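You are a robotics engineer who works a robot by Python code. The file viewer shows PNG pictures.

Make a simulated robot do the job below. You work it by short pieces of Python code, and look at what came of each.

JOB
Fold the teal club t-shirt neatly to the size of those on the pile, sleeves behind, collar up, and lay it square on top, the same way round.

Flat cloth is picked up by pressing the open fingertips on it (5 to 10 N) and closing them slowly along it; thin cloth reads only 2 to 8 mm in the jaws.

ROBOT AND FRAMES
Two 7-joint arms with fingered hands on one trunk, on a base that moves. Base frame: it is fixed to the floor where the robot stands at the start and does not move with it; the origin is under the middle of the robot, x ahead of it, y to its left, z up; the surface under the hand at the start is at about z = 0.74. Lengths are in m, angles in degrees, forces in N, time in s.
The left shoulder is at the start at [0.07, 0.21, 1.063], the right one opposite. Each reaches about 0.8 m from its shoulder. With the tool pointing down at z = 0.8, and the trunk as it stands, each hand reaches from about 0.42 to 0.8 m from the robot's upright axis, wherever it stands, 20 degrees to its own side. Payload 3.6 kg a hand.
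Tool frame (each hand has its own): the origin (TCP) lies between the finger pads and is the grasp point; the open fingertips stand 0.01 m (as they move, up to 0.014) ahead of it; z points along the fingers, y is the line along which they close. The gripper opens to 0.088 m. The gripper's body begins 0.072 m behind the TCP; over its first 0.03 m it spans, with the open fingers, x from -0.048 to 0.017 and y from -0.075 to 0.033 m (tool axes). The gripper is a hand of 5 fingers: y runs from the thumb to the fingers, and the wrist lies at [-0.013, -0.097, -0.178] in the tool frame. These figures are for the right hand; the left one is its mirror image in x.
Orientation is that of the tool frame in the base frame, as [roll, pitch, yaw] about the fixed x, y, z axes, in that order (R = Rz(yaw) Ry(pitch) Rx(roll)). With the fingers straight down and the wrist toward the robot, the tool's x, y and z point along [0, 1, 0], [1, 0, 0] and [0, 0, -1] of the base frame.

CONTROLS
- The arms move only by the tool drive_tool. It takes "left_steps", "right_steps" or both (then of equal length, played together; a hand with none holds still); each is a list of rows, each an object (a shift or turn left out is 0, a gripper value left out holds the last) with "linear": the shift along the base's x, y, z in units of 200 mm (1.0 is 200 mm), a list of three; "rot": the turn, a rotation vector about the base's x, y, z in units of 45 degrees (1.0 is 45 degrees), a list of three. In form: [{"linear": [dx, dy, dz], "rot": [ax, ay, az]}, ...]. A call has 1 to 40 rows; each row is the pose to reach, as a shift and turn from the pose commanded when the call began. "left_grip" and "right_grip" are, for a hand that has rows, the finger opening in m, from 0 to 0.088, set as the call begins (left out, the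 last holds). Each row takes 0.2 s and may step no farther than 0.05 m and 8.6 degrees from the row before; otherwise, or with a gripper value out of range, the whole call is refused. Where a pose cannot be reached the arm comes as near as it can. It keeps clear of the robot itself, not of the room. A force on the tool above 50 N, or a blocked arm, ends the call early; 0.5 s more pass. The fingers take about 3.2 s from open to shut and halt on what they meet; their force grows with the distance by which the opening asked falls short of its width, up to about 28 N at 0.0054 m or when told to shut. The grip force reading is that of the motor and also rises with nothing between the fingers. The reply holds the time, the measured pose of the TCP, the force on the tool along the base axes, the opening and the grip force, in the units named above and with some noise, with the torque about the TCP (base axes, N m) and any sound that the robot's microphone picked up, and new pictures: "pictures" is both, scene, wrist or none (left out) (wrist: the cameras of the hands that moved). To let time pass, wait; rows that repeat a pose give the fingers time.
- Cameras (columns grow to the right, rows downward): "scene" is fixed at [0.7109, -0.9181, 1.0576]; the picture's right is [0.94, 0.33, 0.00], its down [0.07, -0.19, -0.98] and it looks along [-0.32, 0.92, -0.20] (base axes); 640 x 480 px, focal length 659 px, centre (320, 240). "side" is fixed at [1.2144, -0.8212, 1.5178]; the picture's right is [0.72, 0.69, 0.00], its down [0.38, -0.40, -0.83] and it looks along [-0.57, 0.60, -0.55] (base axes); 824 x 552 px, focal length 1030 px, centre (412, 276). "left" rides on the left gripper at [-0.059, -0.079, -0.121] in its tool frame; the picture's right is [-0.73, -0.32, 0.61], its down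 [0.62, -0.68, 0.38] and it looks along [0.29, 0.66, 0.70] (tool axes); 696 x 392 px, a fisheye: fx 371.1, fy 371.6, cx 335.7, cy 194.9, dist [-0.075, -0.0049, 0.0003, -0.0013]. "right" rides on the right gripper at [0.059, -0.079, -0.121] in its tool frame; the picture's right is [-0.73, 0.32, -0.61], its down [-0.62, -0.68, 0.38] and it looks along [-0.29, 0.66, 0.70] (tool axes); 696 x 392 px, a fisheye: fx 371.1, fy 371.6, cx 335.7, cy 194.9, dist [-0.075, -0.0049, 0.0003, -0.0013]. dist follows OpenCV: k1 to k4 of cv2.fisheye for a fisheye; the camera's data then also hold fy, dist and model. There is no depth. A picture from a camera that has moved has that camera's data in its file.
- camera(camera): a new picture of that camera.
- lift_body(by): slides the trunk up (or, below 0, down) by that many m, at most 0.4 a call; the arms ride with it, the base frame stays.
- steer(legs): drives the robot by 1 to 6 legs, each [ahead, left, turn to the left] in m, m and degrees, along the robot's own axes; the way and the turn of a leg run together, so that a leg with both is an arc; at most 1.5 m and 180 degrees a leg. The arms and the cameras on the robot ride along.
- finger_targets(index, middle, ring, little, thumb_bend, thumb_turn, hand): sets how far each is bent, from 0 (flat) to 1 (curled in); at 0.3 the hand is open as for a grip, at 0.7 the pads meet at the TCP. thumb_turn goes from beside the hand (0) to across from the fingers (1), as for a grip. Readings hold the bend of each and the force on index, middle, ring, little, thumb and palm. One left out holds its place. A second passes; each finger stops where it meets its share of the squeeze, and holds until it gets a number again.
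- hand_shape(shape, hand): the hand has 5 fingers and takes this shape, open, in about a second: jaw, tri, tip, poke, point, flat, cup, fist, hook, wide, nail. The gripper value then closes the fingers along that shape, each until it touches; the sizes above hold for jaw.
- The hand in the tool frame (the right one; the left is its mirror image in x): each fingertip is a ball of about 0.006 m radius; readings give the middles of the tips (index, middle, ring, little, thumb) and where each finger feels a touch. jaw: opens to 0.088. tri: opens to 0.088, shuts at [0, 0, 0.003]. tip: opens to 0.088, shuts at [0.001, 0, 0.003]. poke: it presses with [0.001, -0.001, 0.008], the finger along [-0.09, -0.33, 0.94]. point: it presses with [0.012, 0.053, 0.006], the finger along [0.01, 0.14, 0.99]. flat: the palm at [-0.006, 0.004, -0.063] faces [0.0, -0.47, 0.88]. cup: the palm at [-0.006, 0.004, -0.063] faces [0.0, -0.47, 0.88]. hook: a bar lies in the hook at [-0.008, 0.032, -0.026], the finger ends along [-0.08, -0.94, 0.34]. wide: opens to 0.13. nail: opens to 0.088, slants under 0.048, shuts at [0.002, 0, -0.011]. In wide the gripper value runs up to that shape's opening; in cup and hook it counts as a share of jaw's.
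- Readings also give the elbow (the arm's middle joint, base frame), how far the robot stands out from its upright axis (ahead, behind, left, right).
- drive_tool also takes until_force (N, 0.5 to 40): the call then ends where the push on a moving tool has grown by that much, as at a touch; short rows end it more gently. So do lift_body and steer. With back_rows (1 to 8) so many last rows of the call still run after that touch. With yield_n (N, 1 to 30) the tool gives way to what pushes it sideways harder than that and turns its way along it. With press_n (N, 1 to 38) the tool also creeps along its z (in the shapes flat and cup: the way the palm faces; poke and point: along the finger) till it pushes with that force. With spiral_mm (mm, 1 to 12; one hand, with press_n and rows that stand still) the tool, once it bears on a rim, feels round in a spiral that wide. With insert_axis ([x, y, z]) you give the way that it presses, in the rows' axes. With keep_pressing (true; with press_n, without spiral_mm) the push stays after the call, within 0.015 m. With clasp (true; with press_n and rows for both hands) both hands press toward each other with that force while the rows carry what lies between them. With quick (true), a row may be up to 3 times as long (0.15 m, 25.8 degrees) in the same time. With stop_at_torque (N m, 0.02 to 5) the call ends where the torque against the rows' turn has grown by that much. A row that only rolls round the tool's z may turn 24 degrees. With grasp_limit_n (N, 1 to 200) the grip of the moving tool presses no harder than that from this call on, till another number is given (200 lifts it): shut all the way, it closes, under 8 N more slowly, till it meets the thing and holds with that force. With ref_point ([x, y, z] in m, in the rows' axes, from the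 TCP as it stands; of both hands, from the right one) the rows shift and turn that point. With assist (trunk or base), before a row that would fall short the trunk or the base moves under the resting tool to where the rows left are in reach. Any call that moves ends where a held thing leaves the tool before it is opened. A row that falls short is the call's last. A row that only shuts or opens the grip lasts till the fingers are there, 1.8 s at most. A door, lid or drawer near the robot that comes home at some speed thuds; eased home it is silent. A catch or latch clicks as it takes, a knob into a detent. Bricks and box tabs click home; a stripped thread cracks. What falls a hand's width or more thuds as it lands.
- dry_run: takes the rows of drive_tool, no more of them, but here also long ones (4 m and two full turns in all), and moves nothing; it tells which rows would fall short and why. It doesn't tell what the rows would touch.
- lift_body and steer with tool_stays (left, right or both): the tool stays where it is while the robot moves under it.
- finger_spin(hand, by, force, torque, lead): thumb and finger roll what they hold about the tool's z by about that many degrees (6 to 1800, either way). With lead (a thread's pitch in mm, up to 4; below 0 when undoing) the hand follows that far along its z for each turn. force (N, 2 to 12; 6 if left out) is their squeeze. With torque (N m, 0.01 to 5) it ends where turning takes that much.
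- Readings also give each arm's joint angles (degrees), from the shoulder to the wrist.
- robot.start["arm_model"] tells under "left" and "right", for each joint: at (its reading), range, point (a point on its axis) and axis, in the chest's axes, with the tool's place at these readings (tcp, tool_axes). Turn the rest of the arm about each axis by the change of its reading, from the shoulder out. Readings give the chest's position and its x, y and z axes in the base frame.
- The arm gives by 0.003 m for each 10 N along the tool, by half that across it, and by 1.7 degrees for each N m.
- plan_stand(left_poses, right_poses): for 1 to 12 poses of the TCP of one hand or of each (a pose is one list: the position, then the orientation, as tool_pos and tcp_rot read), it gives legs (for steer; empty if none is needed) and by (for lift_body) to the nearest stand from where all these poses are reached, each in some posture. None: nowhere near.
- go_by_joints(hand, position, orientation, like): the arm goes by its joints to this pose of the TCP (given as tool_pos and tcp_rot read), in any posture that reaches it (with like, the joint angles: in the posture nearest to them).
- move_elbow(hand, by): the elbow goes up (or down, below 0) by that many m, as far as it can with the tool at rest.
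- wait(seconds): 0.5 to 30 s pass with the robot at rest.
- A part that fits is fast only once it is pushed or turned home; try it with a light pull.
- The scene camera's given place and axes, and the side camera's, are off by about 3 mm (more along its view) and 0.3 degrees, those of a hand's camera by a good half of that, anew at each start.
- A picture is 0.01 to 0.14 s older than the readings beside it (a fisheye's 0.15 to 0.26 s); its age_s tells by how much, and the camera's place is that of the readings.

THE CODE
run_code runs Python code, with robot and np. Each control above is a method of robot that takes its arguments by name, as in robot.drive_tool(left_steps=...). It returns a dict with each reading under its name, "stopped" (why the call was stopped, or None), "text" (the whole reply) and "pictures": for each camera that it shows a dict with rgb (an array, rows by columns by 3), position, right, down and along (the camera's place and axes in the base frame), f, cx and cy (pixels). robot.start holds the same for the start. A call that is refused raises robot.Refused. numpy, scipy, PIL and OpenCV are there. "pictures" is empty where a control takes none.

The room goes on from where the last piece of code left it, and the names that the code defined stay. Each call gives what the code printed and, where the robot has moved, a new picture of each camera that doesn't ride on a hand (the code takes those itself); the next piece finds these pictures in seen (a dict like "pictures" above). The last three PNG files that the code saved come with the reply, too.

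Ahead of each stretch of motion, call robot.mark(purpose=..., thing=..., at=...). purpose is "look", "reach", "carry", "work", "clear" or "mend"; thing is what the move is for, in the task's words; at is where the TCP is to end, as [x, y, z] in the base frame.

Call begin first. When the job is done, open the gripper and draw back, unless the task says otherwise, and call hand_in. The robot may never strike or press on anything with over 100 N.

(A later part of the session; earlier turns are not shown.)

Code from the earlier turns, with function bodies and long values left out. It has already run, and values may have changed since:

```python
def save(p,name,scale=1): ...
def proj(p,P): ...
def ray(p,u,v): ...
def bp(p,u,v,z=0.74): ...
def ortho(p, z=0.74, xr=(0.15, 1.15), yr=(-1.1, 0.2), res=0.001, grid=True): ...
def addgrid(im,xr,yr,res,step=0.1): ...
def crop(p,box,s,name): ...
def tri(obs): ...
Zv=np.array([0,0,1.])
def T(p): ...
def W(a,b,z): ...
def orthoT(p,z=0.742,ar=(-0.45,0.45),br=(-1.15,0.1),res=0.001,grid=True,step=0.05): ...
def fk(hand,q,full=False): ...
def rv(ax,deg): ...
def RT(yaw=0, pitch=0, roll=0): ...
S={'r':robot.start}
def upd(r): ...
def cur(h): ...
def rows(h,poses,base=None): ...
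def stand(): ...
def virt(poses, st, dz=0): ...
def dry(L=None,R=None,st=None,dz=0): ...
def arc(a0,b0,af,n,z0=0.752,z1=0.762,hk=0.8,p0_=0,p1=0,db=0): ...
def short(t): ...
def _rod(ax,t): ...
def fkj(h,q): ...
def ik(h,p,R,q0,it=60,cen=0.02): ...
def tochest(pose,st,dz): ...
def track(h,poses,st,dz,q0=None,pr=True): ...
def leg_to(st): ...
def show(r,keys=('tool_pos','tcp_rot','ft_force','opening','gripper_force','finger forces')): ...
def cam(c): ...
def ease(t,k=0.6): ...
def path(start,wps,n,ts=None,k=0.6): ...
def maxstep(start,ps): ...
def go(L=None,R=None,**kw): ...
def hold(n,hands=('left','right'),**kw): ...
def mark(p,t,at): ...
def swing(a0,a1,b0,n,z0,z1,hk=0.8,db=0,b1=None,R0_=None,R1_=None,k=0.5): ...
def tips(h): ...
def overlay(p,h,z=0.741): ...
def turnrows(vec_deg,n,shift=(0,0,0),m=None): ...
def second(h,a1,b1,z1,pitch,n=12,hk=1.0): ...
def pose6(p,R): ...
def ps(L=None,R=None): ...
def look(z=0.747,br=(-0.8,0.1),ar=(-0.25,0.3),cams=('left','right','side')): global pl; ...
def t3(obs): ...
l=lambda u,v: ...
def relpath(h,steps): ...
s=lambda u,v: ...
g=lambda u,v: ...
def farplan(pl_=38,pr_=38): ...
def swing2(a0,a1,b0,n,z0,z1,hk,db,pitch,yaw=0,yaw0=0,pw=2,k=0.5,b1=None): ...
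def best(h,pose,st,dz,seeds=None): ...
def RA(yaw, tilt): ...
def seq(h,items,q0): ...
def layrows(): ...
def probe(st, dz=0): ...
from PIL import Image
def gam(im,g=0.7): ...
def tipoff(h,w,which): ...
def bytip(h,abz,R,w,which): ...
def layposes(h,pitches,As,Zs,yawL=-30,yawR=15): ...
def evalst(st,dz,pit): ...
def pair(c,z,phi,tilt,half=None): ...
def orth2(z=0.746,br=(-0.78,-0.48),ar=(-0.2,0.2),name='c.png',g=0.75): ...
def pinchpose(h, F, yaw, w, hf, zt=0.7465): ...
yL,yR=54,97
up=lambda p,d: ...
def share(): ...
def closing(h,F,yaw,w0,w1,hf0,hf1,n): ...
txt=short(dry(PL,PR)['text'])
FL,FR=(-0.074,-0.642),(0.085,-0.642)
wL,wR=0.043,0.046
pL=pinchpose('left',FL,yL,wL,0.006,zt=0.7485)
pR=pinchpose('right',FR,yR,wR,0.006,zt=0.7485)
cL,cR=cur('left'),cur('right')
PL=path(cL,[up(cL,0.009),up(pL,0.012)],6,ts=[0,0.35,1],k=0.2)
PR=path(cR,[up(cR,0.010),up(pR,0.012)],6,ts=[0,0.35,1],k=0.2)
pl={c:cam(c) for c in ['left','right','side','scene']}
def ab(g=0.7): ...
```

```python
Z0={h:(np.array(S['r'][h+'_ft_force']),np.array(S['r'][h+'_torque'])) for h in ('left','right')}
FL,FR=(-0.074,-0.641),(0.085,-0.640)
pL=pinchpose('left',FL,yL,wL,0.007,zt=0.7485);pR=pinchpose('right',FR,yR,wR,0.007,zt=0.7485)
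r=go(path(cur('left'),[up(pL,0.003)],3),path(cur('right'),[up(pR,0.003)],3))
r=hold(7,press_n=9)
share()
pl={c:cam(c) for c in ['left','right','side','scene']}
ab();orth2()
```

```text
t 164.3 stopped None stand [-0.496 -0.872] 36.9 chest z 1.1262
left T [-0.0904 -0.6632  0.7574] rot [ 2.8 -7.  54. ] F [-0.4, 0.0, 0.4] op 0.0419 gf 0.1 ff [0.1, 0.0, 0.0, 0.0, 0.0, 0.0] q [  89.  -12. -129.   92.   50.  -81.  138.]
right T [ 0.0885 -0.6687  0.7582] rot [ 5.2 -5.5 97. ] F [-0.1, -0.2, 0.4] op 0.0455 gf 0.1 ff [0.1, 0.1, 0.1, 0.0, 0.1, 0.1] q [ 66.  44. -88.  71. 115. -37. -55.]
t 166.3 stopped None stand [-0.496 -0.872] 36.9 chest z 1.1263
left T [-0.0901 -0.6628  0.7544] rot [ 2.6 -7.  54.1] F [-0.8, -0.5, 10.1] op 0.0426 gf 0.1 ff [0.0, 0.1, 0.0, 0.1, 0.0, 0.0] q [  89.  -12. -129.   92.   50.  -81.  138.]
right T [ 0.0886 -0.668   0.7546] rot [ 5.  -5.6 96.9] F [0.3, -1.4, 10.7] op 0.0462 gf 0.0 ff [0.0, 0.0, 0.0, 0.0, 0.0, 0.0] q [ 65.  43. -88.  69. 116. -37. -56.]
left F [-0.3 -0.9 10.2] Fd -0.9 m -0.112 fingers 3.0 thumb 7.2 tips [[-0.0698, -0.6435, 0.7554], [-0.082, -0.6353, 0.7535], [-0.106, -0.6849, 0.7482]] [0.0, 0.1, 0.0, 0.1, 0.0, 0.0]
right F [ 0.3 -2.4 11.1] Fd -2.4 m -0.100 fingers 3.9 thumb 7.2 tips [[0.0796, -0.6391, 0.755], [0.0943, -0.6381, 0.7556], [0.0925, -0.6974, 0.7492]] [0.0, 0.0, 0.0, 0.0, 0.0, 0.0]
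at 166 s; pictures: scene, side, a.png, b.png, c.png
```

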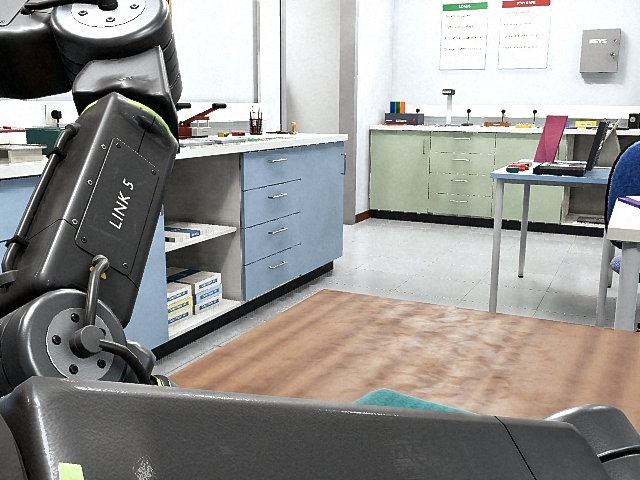

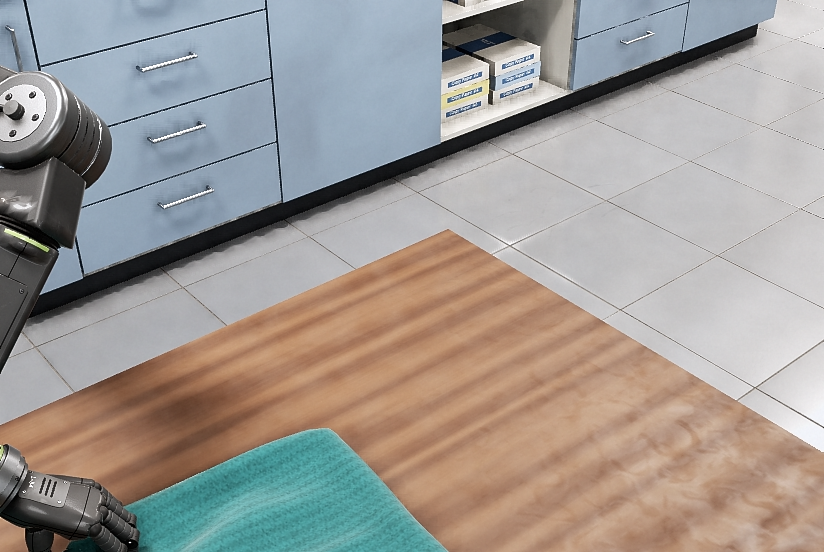

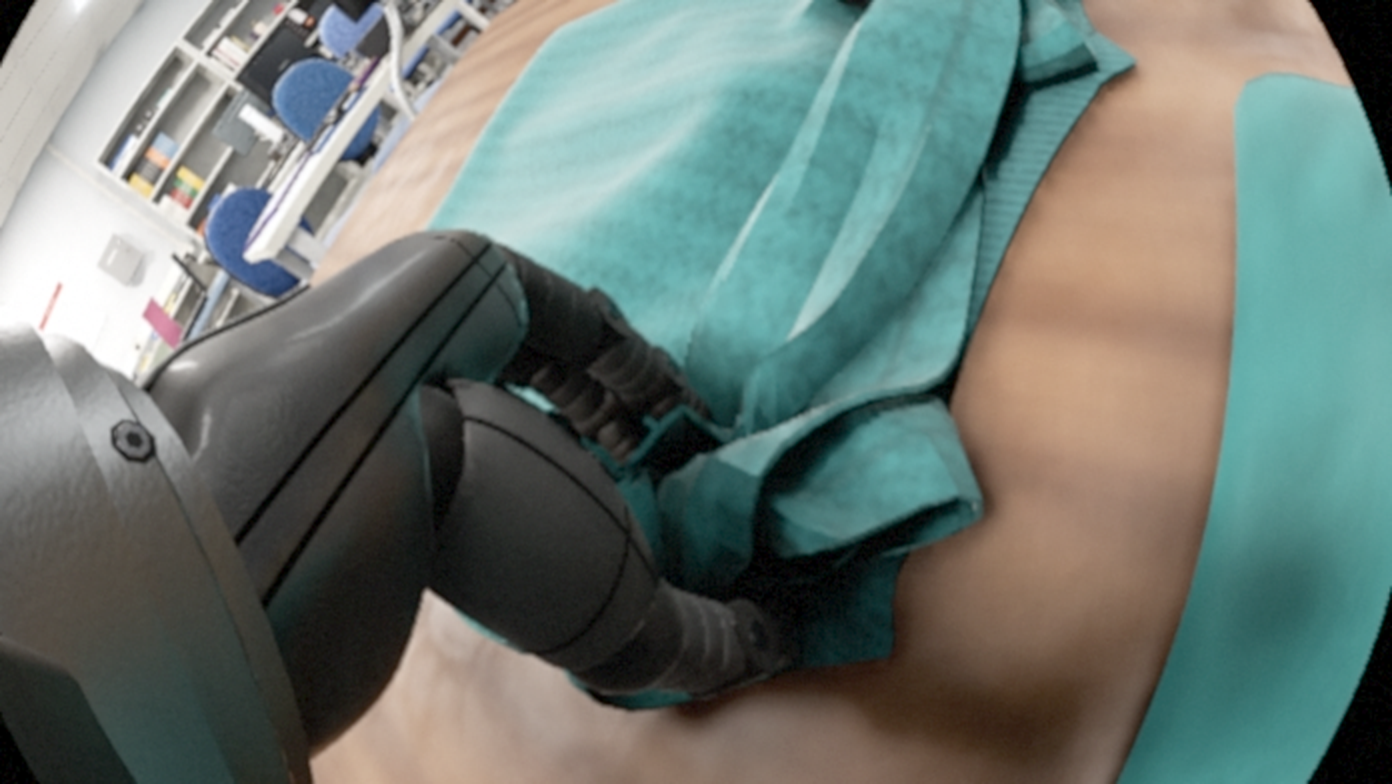

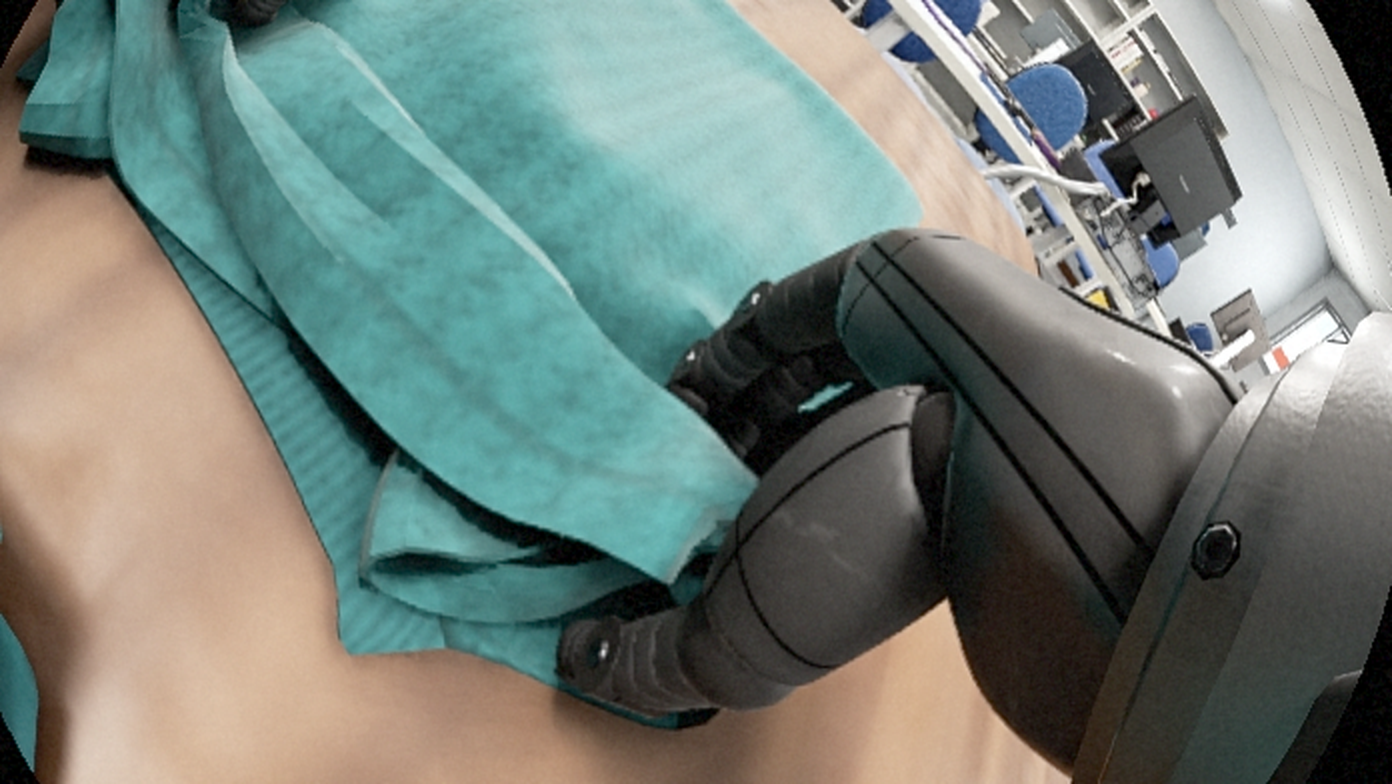

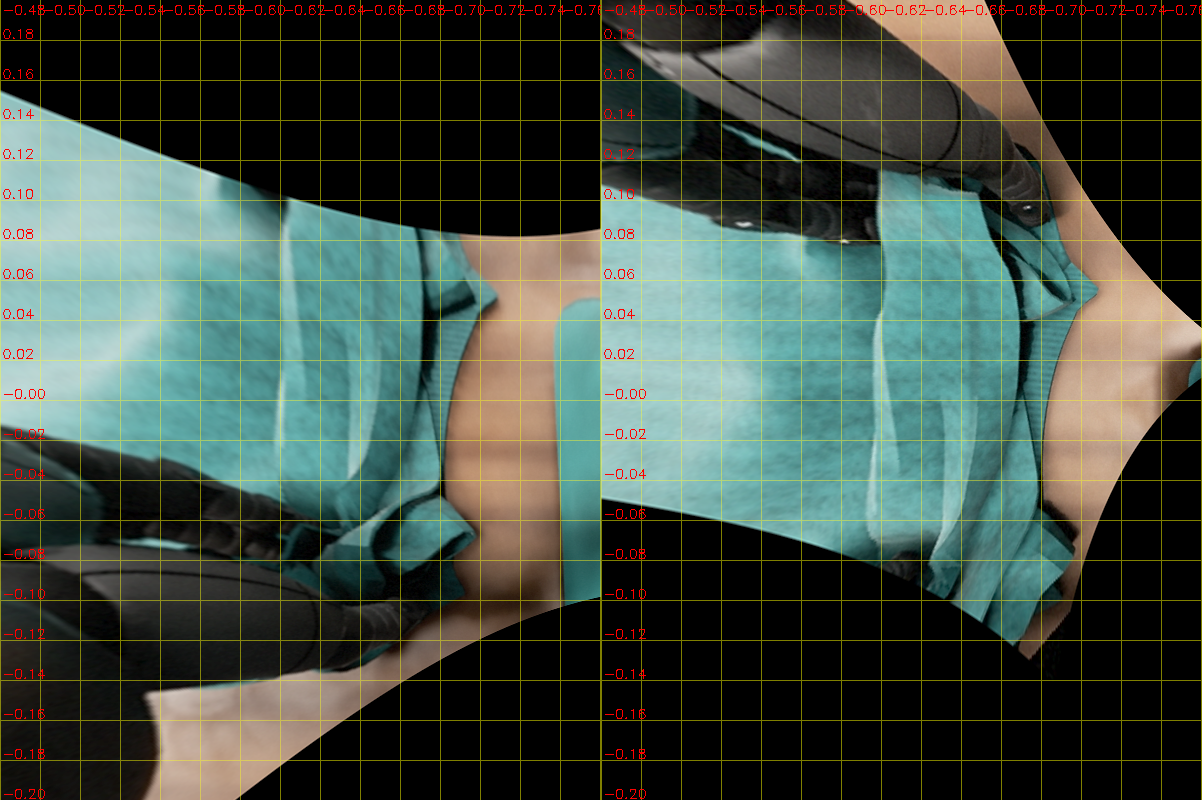

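```python
PL=closing('left',FL,yL,0.043,0.020,0.007,0.0083,6);PR=closing('right',FR,yR,0.046,0.021,0.007,0.0088,6)
txt=short(dry(PL,PR)['text']);print(txt)
mark('work','shoulders of the folded t-shirt',pinchpose('right',FR,yR,0,0.0085)[0])
if 'every row' in txt:
    r=go(PL,PR,left_grip=0.024,right_grip=0.025,press_n=9)
    share()
    pl={c:cam(c) for c in ['left','right','side','scene']}
    ab();orth2()
```

```text
every row is in reach
t 168.2 stopped None stand [-0.496 -0.872] 36.9 chest z 1.1263
left T [-0.0828 -0.6534  0.7545] rot [  5.3 -14.5  53.8] F [0.8, 0.5, 4.2] op 0.0162 gf 1.7 ff [0.1, 0.0, 0.0, 0.0, 0.0, 0.1] q [  91.  -17. -135.   90.   49.  -82.  144.]
right T [ 0.0863 -0.6545  0.7537] rot [ 11.8 -13.2  96.5] F [-1.1, -1.3, 8.2] op 0.0162 gf 1.1 ff [0.0, 0.1, 0.0, 0.1, 0.0, 0.0] q [ 58.  43. -79.  68. 124. -35. -68.]
left F [1.3 0.1 4.3] Fd 1.0 m 0.163 fingers 9.2 thumb -4.9 tips [[-0.0726, -0.6484, 0.7538], [-0.0831, -0.6373, 0.7546], [-0.0886, -0.6638, 0.7503]] [0.1, 0.0, 0.0, 0.0, 0.0, 0.1]
right F [-1.1 -2.3  8.6] Fd -2.3 m 0.230 fingers 13.8 thumb -5.2 tips [[0.0795, -0.6434, 0.7539], [0.0938, -0.6399, 0.7544], [0.0862, -0.6653, 0.7498]] [0.0, 0.1, 0.0, 0.1, 0.0, 0.0]
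at 168 s; pictures: scene, side, a.png, b.png, c.png
```

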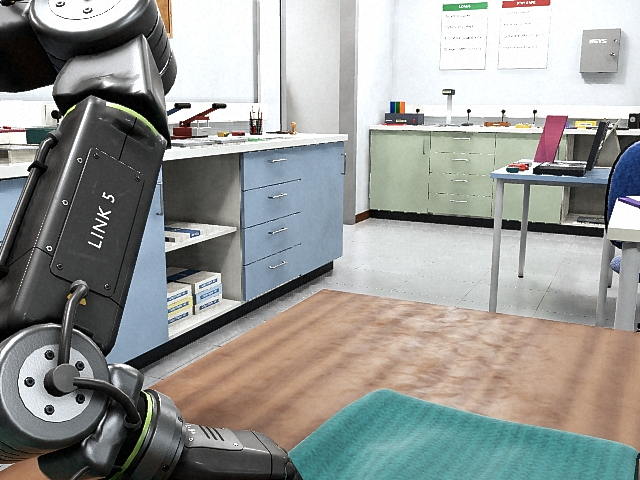

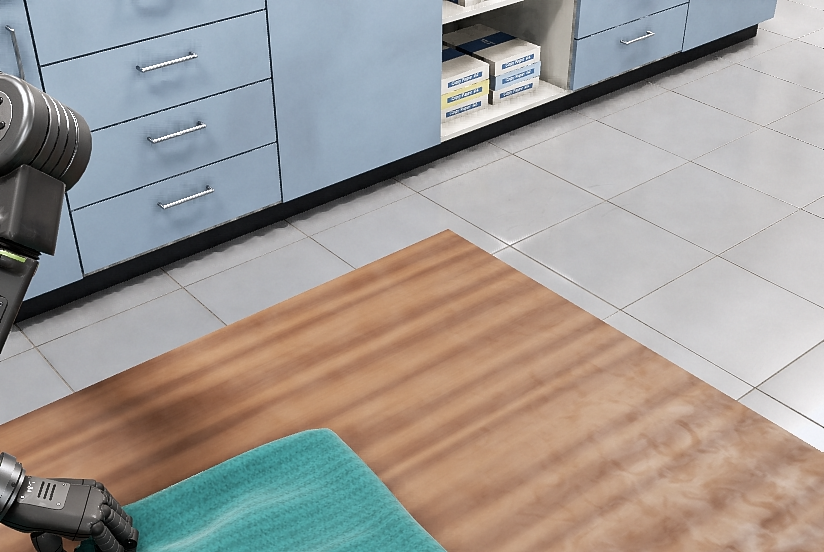

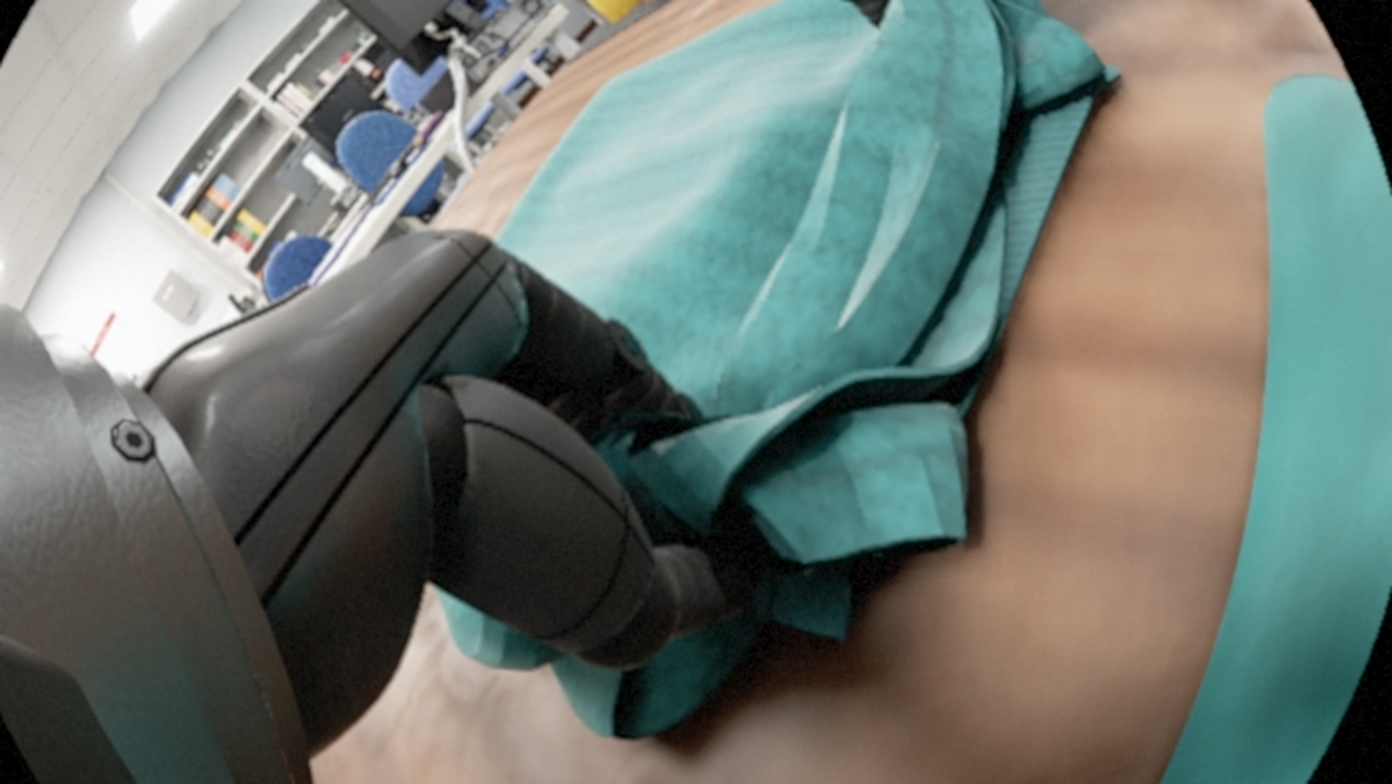

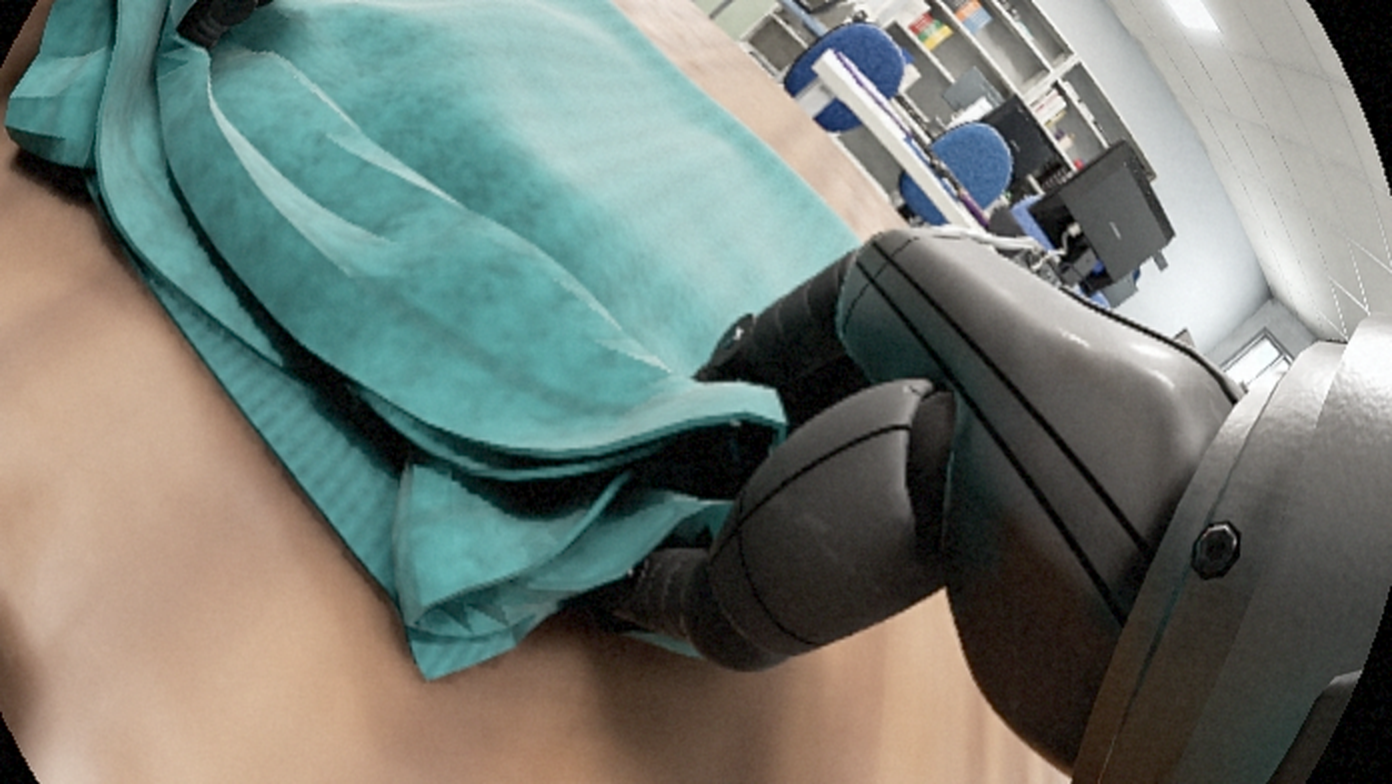

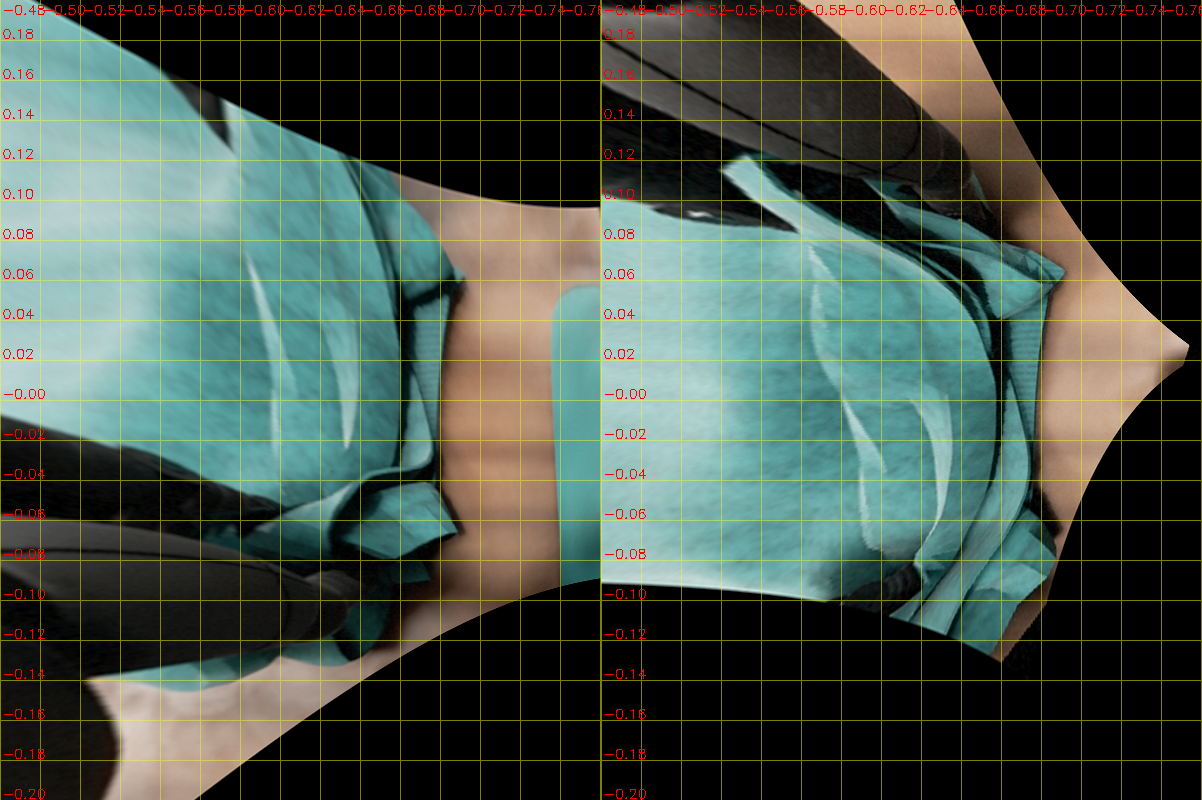

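```python
dL=np.array([np.cos(np.radians(yL)),np.sin(np.radians(yL))]);dR=np.array([np.cos(np.radians(yR)),np.sin(np.radians(yR))])
fr=[0.3,0.6,0.9,1,1,1]
r=go(relpath('left',[(*(dL*0.005*f),-0.0012*f) for f in fr]),relpath('right',[(*(dR*0.005*f),-0.0005*f) for f in fr]),left_grip=0.0,right_grip=0.0,press_n=9,grasp_limit_n=20)
share()
plp={c:cam(c) for c in ['left','right']}
cL,cR=cur('left'),cur('right')
tL,tR=T(cL[0]),T(cR[0])
PL=path(cL,[(W(tL[0],tL[1]+0.004,0.797),RT(yL,6))],6);PR=path(cR,[(W(tR[0],tR[1]+0.004,0.797),RT(yR,6))],6)
mark('carry','folded t-shirt',PR[-1][0])
r=go(PL,PR)
pl={c:cam(c) for c in ['left','right','side','scene']}
ab();orth2()
```

```text
t 170.0 stopped None stand [-0.496 -0.872] 36.9 chest z 1.1263
left T [-0.0797 -0.6493  0.7546] rot [  5.3 -14.7  53.7] F [0.4, -0.1, 10.2] op 0.0023 gf 19.8 ff [0.0, 0.0, 0.0, 0.1, 0.0, 0.0] q [  91.  -17. -136.   90.   49.  -82.  144.]
right T [ 0.0859 -0.6501  0.7541] rot [ 11.8 -13.3  96.5] F [-0.6, -2.6, 8.2] op 0.0089 gf 19.8 ff [0.0, 0.0, 0.1, 0.0, 0.0, 0.1] q [ 58.  42. -79.  67. 123. -36. -68.]
left F [ 0.9 -0.5 10.3] Fd 0.2 m 0.131 fingers 15.0 thumb -4.7 tips [[-0.0698, -0.6499, 0.752], [-0.0829, -0.6381, 0.7536], [-0.0822, -0.6572, 0.7496]] [0.0, 0.0, 0.0, 0.1, 0.0, 0.0]
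right F [-0.6 -3.6  8.6] Fd -3.6 m 0.200 fingers 15.1 thumb -6.5 tips [[0.0787, -0.6403, 0.7547], [0.0927, -0.639, 0.7536], [0.0835, -0.6569, 0.7514]] [0.0, 0.0, 0.1, 0.0, 0.0, 0.1]
t 171.9 stopped None stand [-0.496 -0.872] 36.9 chest z 1.1288
left T [-0.0795 -0.6446  0.7929] rot [ 2.2 -5.6 53.7] F [-0.5, -0.5, -0.7] op 0.0 gf 20.4 ff [0.1, 0.1, 0.1, 0.0, 0.0, 0.1] q [  93.   -7. -124.   94.   52.  -81.  132.]
right T [ 0.0862 -0.6456  0.7924] rot [ 4.5 -4.7 96.8] F [-0.4, -0.1, -1.1] op 0.0059 gf 20.0 ff [0.0, 0.0, 0.0, 0.0, 0.1, 0.0] q [ 71.  42. -90.  72. 112. -39. -47.]
at 172 s; pictures: scene, side, a.png, b.png, c.png
```

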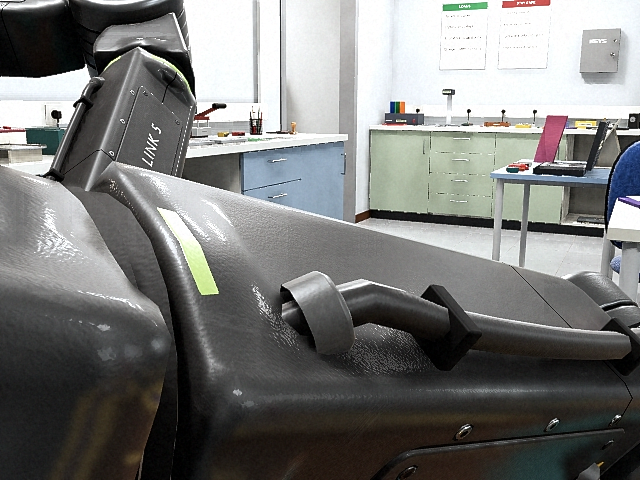

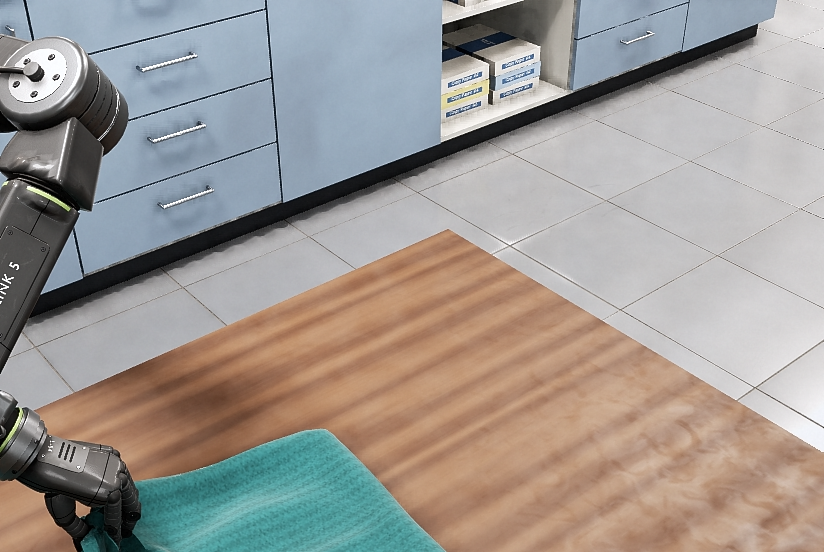

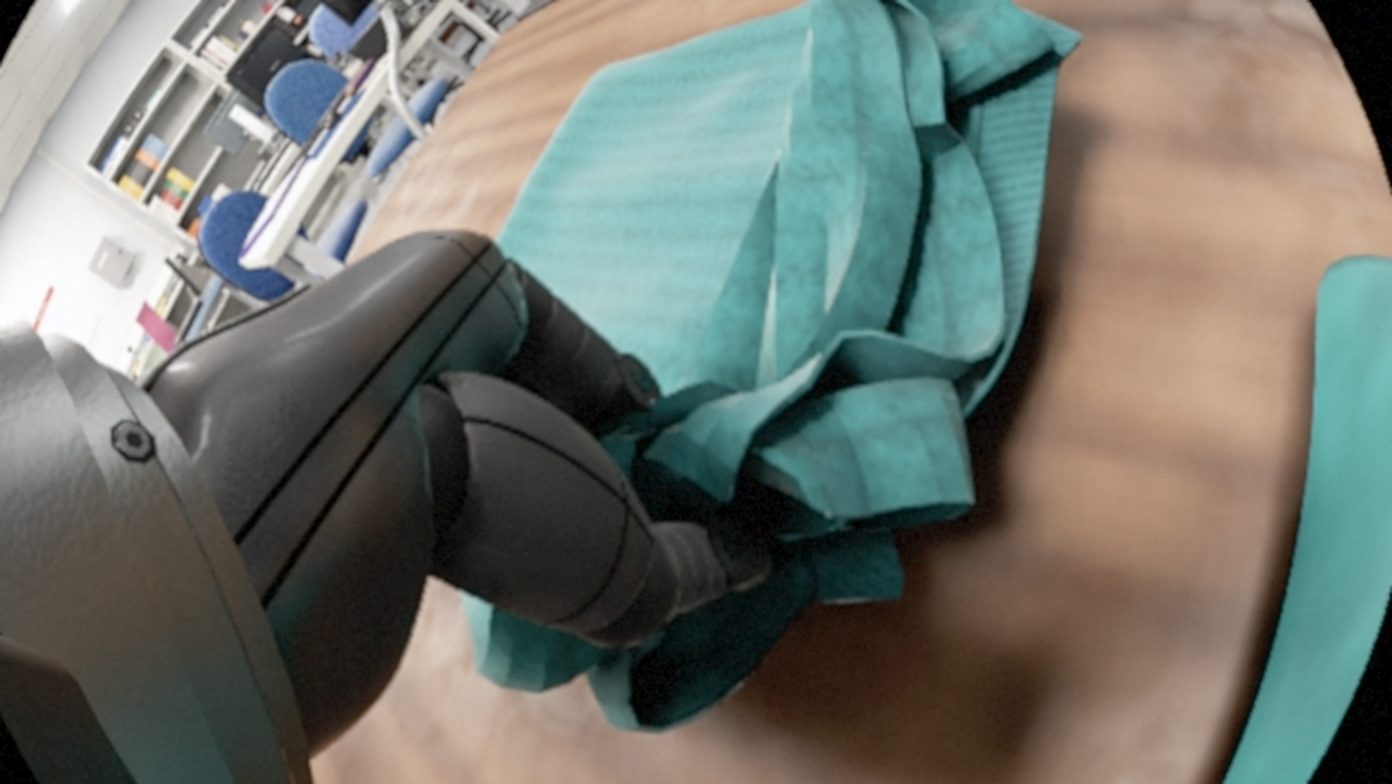

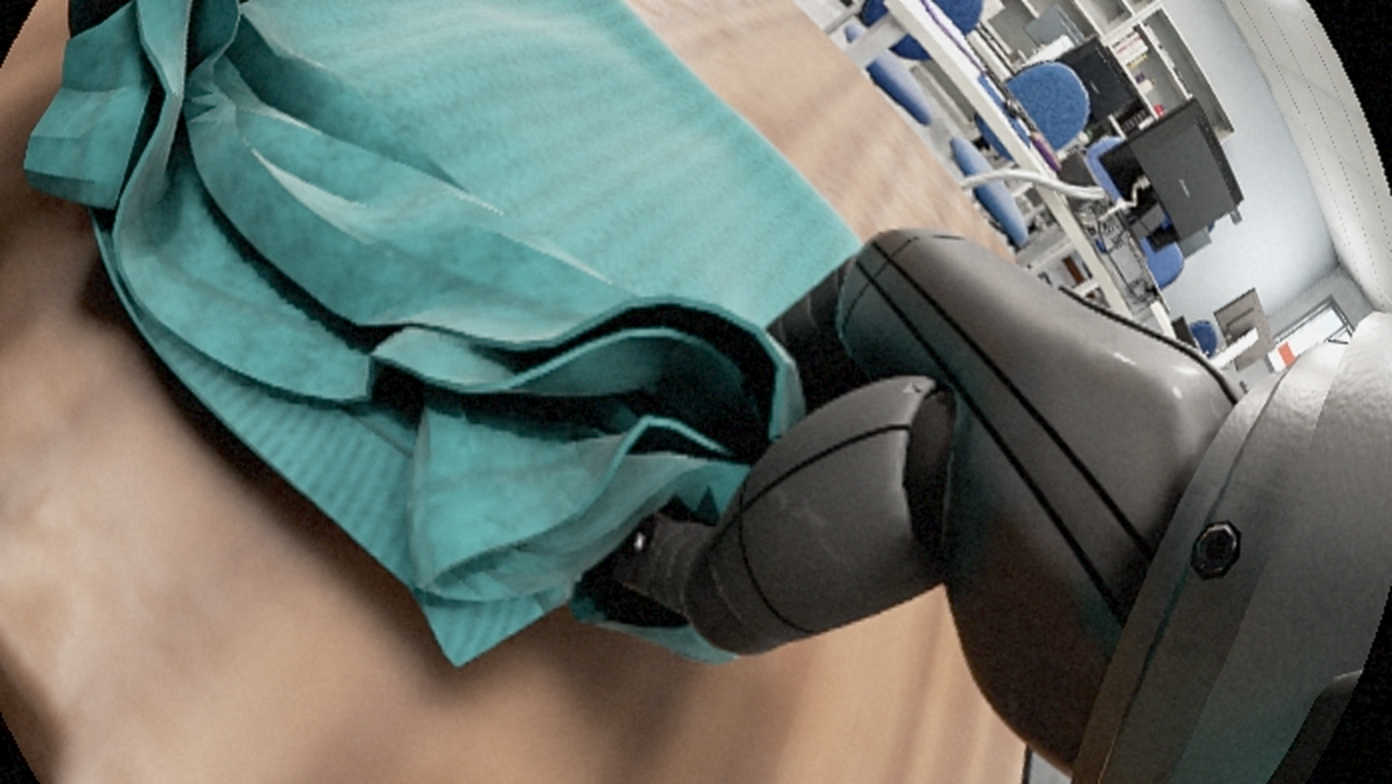

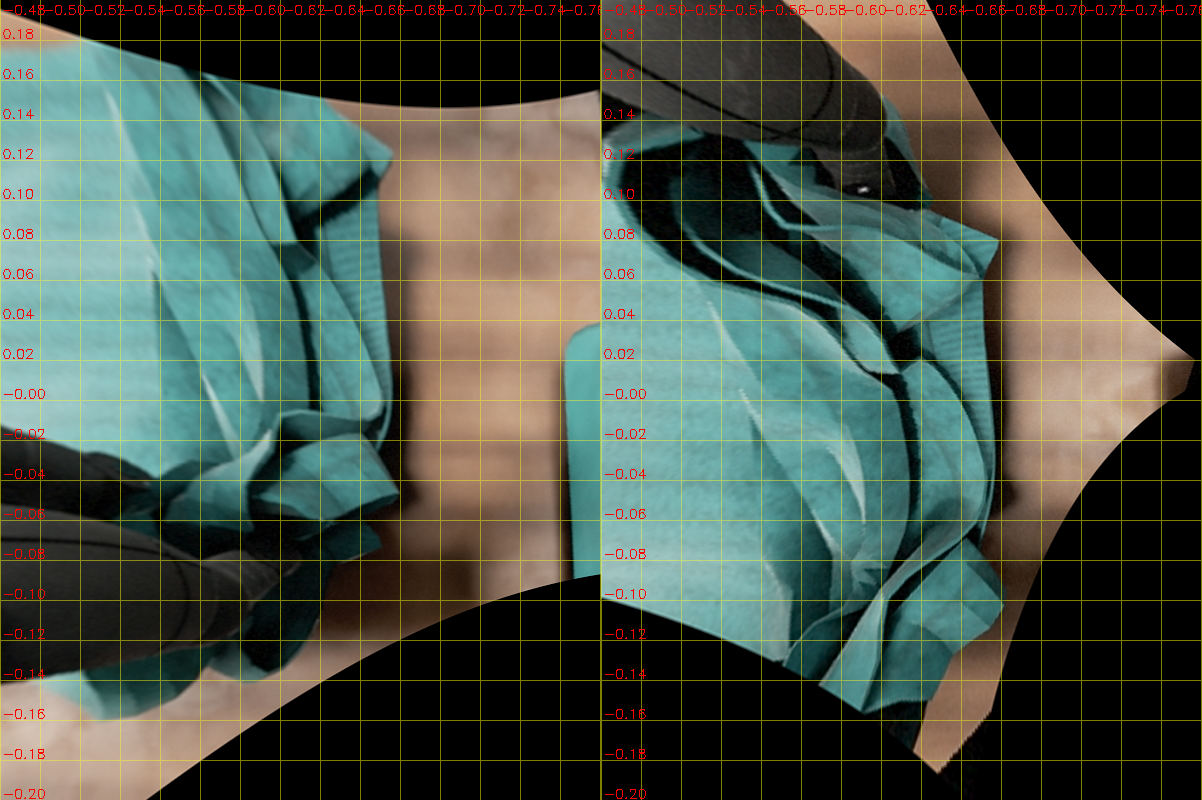

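```python
PLa=T(cur('left')[0])[:2];PRa=T(cur('right')[0])[:2];c0=(PLa+PRa)/2
HALF=0.087
way=[(c0+[-0.003,0.03],0.88,0,3,HALF),(c0+[-0.025,0.06],0.98,-6,0,HALF),(c0+[-0.07,0.06],1.06,-22,-3,HALF)]
lift=[pair(*w) for w in way]
PL=path(cur('left'),[x[0] for x in lift],18);PR=path(cur('right'),[x[1] for x in lift],18)
print(maxstep(cur('left'),PL),maxstep(cur('right'),PR))
txt=short(dry(PL,PR)['text']);print(txt)
if 'every row' in txt:
    mark('carry','folded t-shirt',W(0.0,-0.99,0.79))
    r=go(PL,PR)
    pl={c:cam(c) for c in ['left','right','side','scene']}
    ab(0.8)
```

```text
(np.float64(0.0254), np.float64(2.8)) (np.float64(0.025), np.float64(2.8))
every row is in reach
t 176.3 stopped None stand [-0.496 -0.872] 36.9 chest z 1.1282
left T [-0.1468 -0.5521  1.0596] rot [-2.   2.1 32.2] F [0.3, -0.1, -0.5] op 0.0 gf 19.7 ff [0.0, 0.0, 0.0, 0.0, 0.1, 0.1] q [ 132.   29. -115.  117.   87.  -64.   84.]
right T [ 0.014  -0.6178  1.0596] rot [-1.7  2.9 75. ] F [-0.2, 0.9, -1.1] op 0.002 gf 19.7 ff [0.0, 0.0, 0.1, 0.0, 0.1, 0.1] q [111.  40. -98.  95.  96. -62.  18.]
at 176 s; pictures: scene, side, a.png, b.png
```

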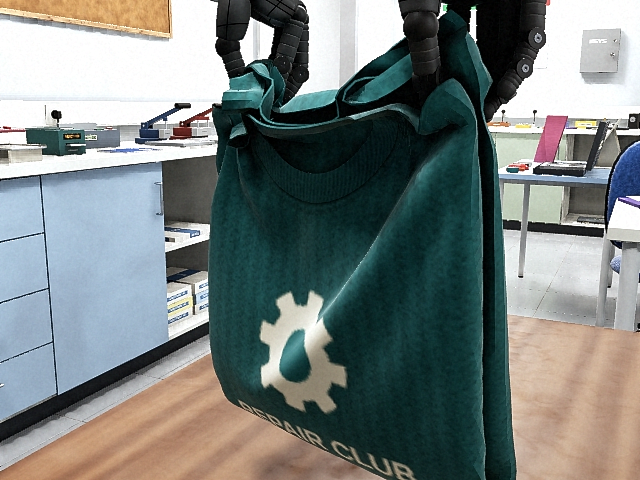

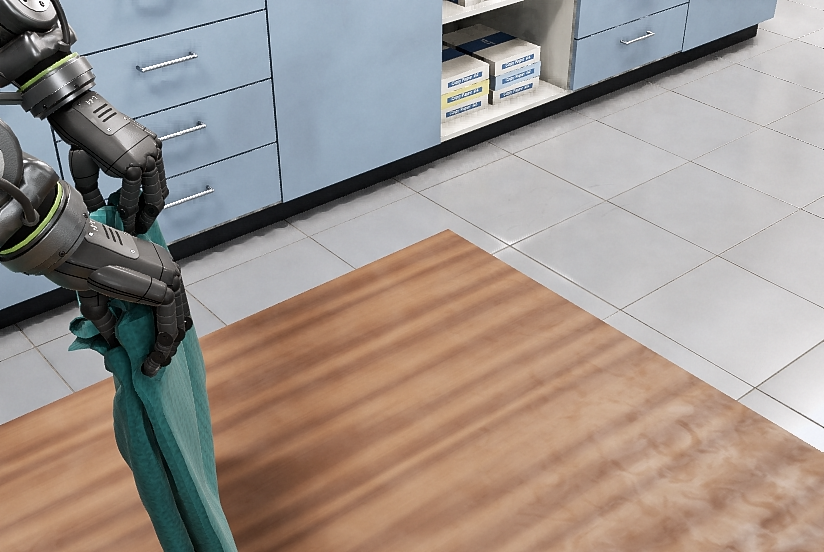

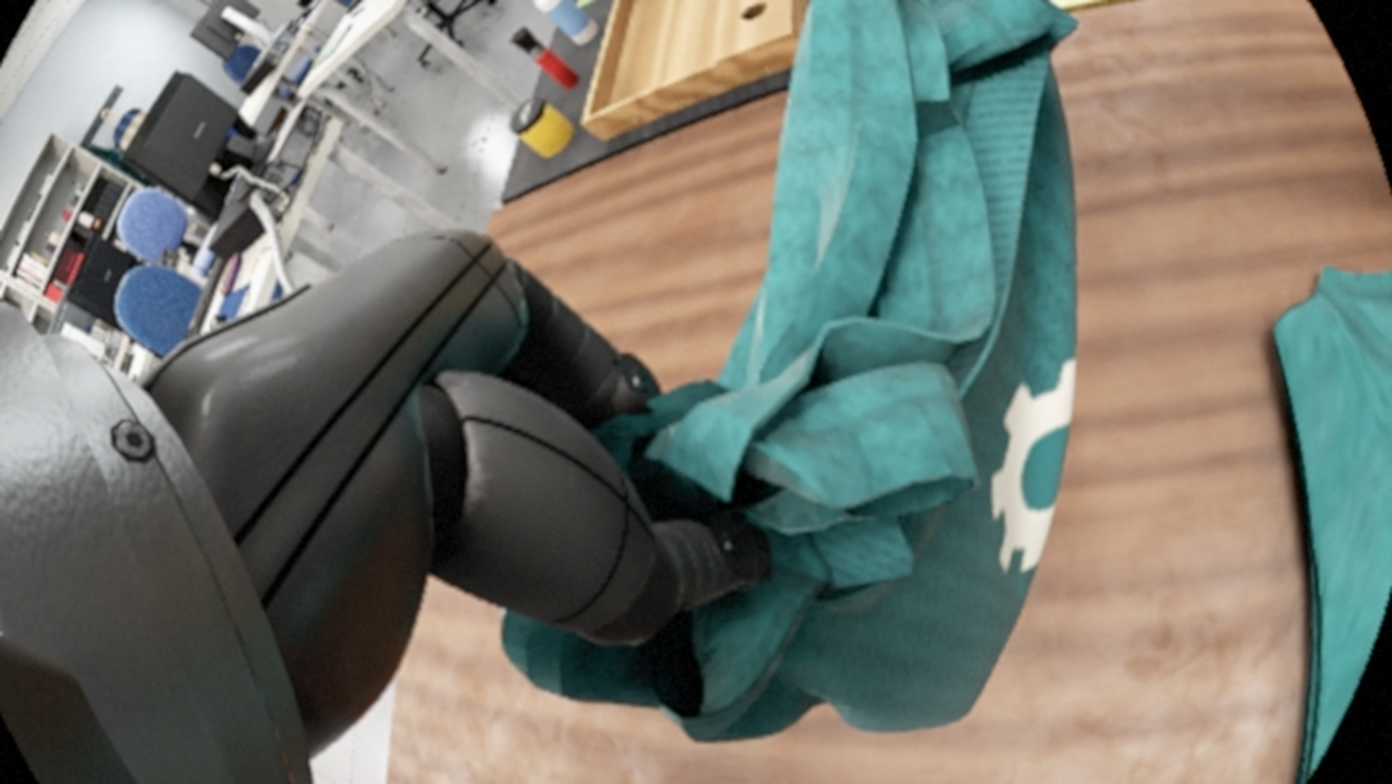

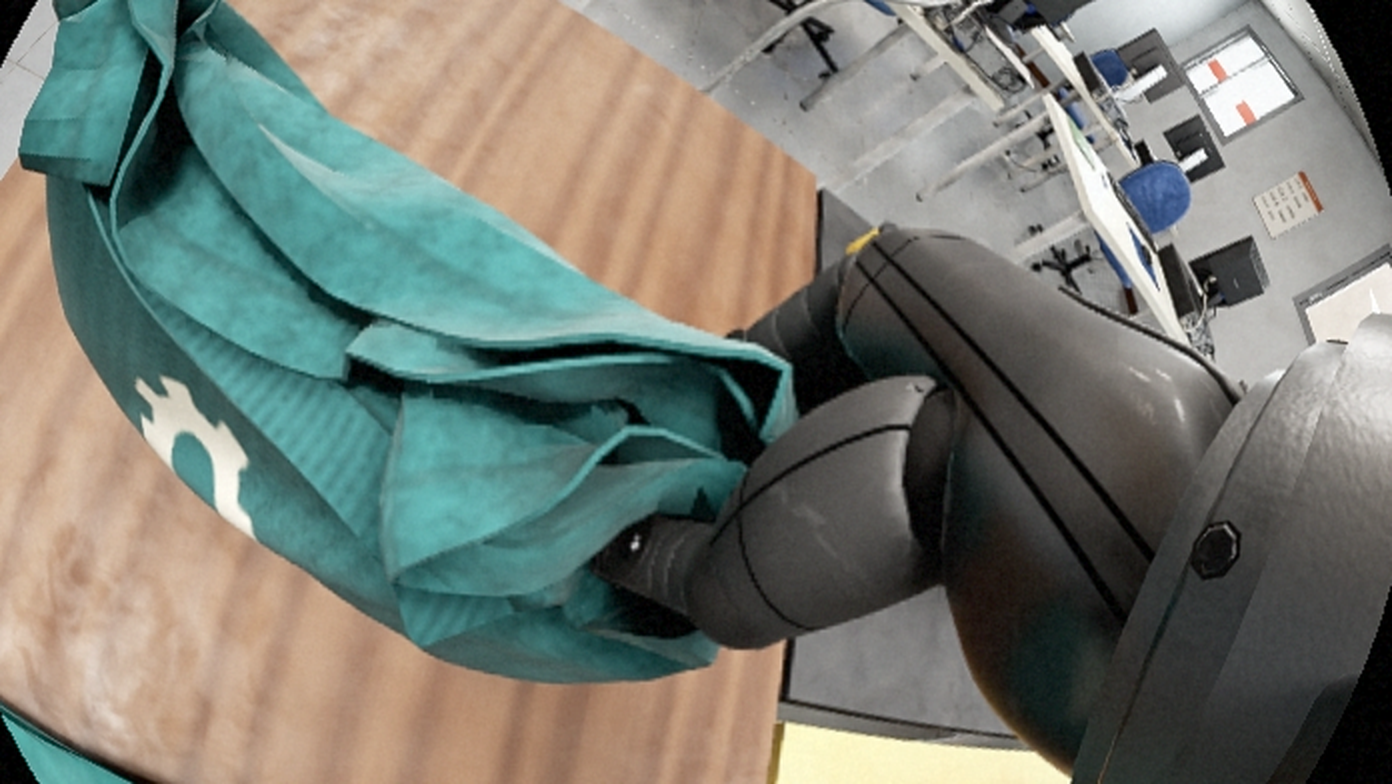

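```python
pLh,pRh=cur('left')[0],cur('right')[0];mid=(pLh+pRh)/2;ex=(pRh-pLh);ex/=np.linalg.norm(ex);nf=np.cross(ex,Zv) # toward the front side
def onplane(p,u,v,off=0):
    d=ray(p,u,v);t=((mid+off*nf-p['position'])@nf)/(d@nf);X=p['position']+t*d-mid
    return np.array([X@ex,X@nf,X[2]]).round(3)
def loc(X): X=X-mid;return np.array([X@ex,X@nf,X[2]]).round(3)
Sc=pl['scene']
print(T(mid+0.1*nf)-T(mid))
print('logo',loc(tri([(Sc,297,353),(pl['right'],196/2,468/2)])[0]),loc(tri([(Sc,297,353),(pl['left'],1045/2,470/2)])[0]))
for off in (-0.01,0.01,0.03):
    print(off,[onplane(Sc,u,v,off) for u,v in [(225,397),(210,340),(213,220),(290,440),(355,478),(488,470),(515,470),(480,200),(497,200)]])
print('left cam corner',loc(tri([(Sc,222,393),(pl['left'],965/2,715/2)])[0]))
Image.fromarray(gam(Sc['rgb'],0.7)[:,150:570]).resize((840,960),Image.LANCZOS).save('a.png')
Image.fromarray(gam(pl['side']['rgb'],0.7)[150:552,0:320]).resize((960,1206),Image.LANCZOS).save('b.png')
```

```text
[-0.0378 -0.0926  0.    ]
logo [-0.019  0.026 -0.178] [-0.014  0.029 -0.175]
-0.01 [array([-0.172, -0.01 , -0.276]), array([-0.195, -0.01 , -0.225]), array([-0.182, -0.01 , -0.106]), array([-0.074, -0.01 , -0.281]), array([ 0.004, -0.01 , -0.281]), array([ 0.12 , -0.01 , -0.223]), array([ 0.138, -0.01 , -0.215]), array([ 0.104, -0.01 , -0.057]), array([ 0.116, -0.01 , -0.056])]
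0.01 [array([-0.141,  0.01 , -0.259]), array([-0.162,  0.01 , -0.211]), array([-0.151,  0.01 , -0.1  ]), array([-0.049,  0.01 , -0.264]), array([ 0.024,  0.01 , -0.264]), array([ 0.132,  0.01 , -0.209]), array([ 0.15 ,  0.01 , -0.202]), array([ 0.118,  0.01 , -0.053]), array([ 0.129,  0.01 , -0.052])]
0.03 [array([-0.11 ,  0.03 , -0.242]), array([-0.13 ,  0.03 , -0.198]), array([-0.119,  0.03 , -0.093]), array([-0.024,  0.03 , -0.247]), array([ 0.044,  0.03 , -0.247]), array([ 0.145,  0.03 , -0.196]), array([ 0.161,  0.03 , -0.189]), array([ 0.132,  0.03 , -0.05 ]), array([ 0.142,  0.03 , -0.049])]
left cam corner [-0.126  0.021 -0.247]
at 176 s; pictures: a.png, b.png
```

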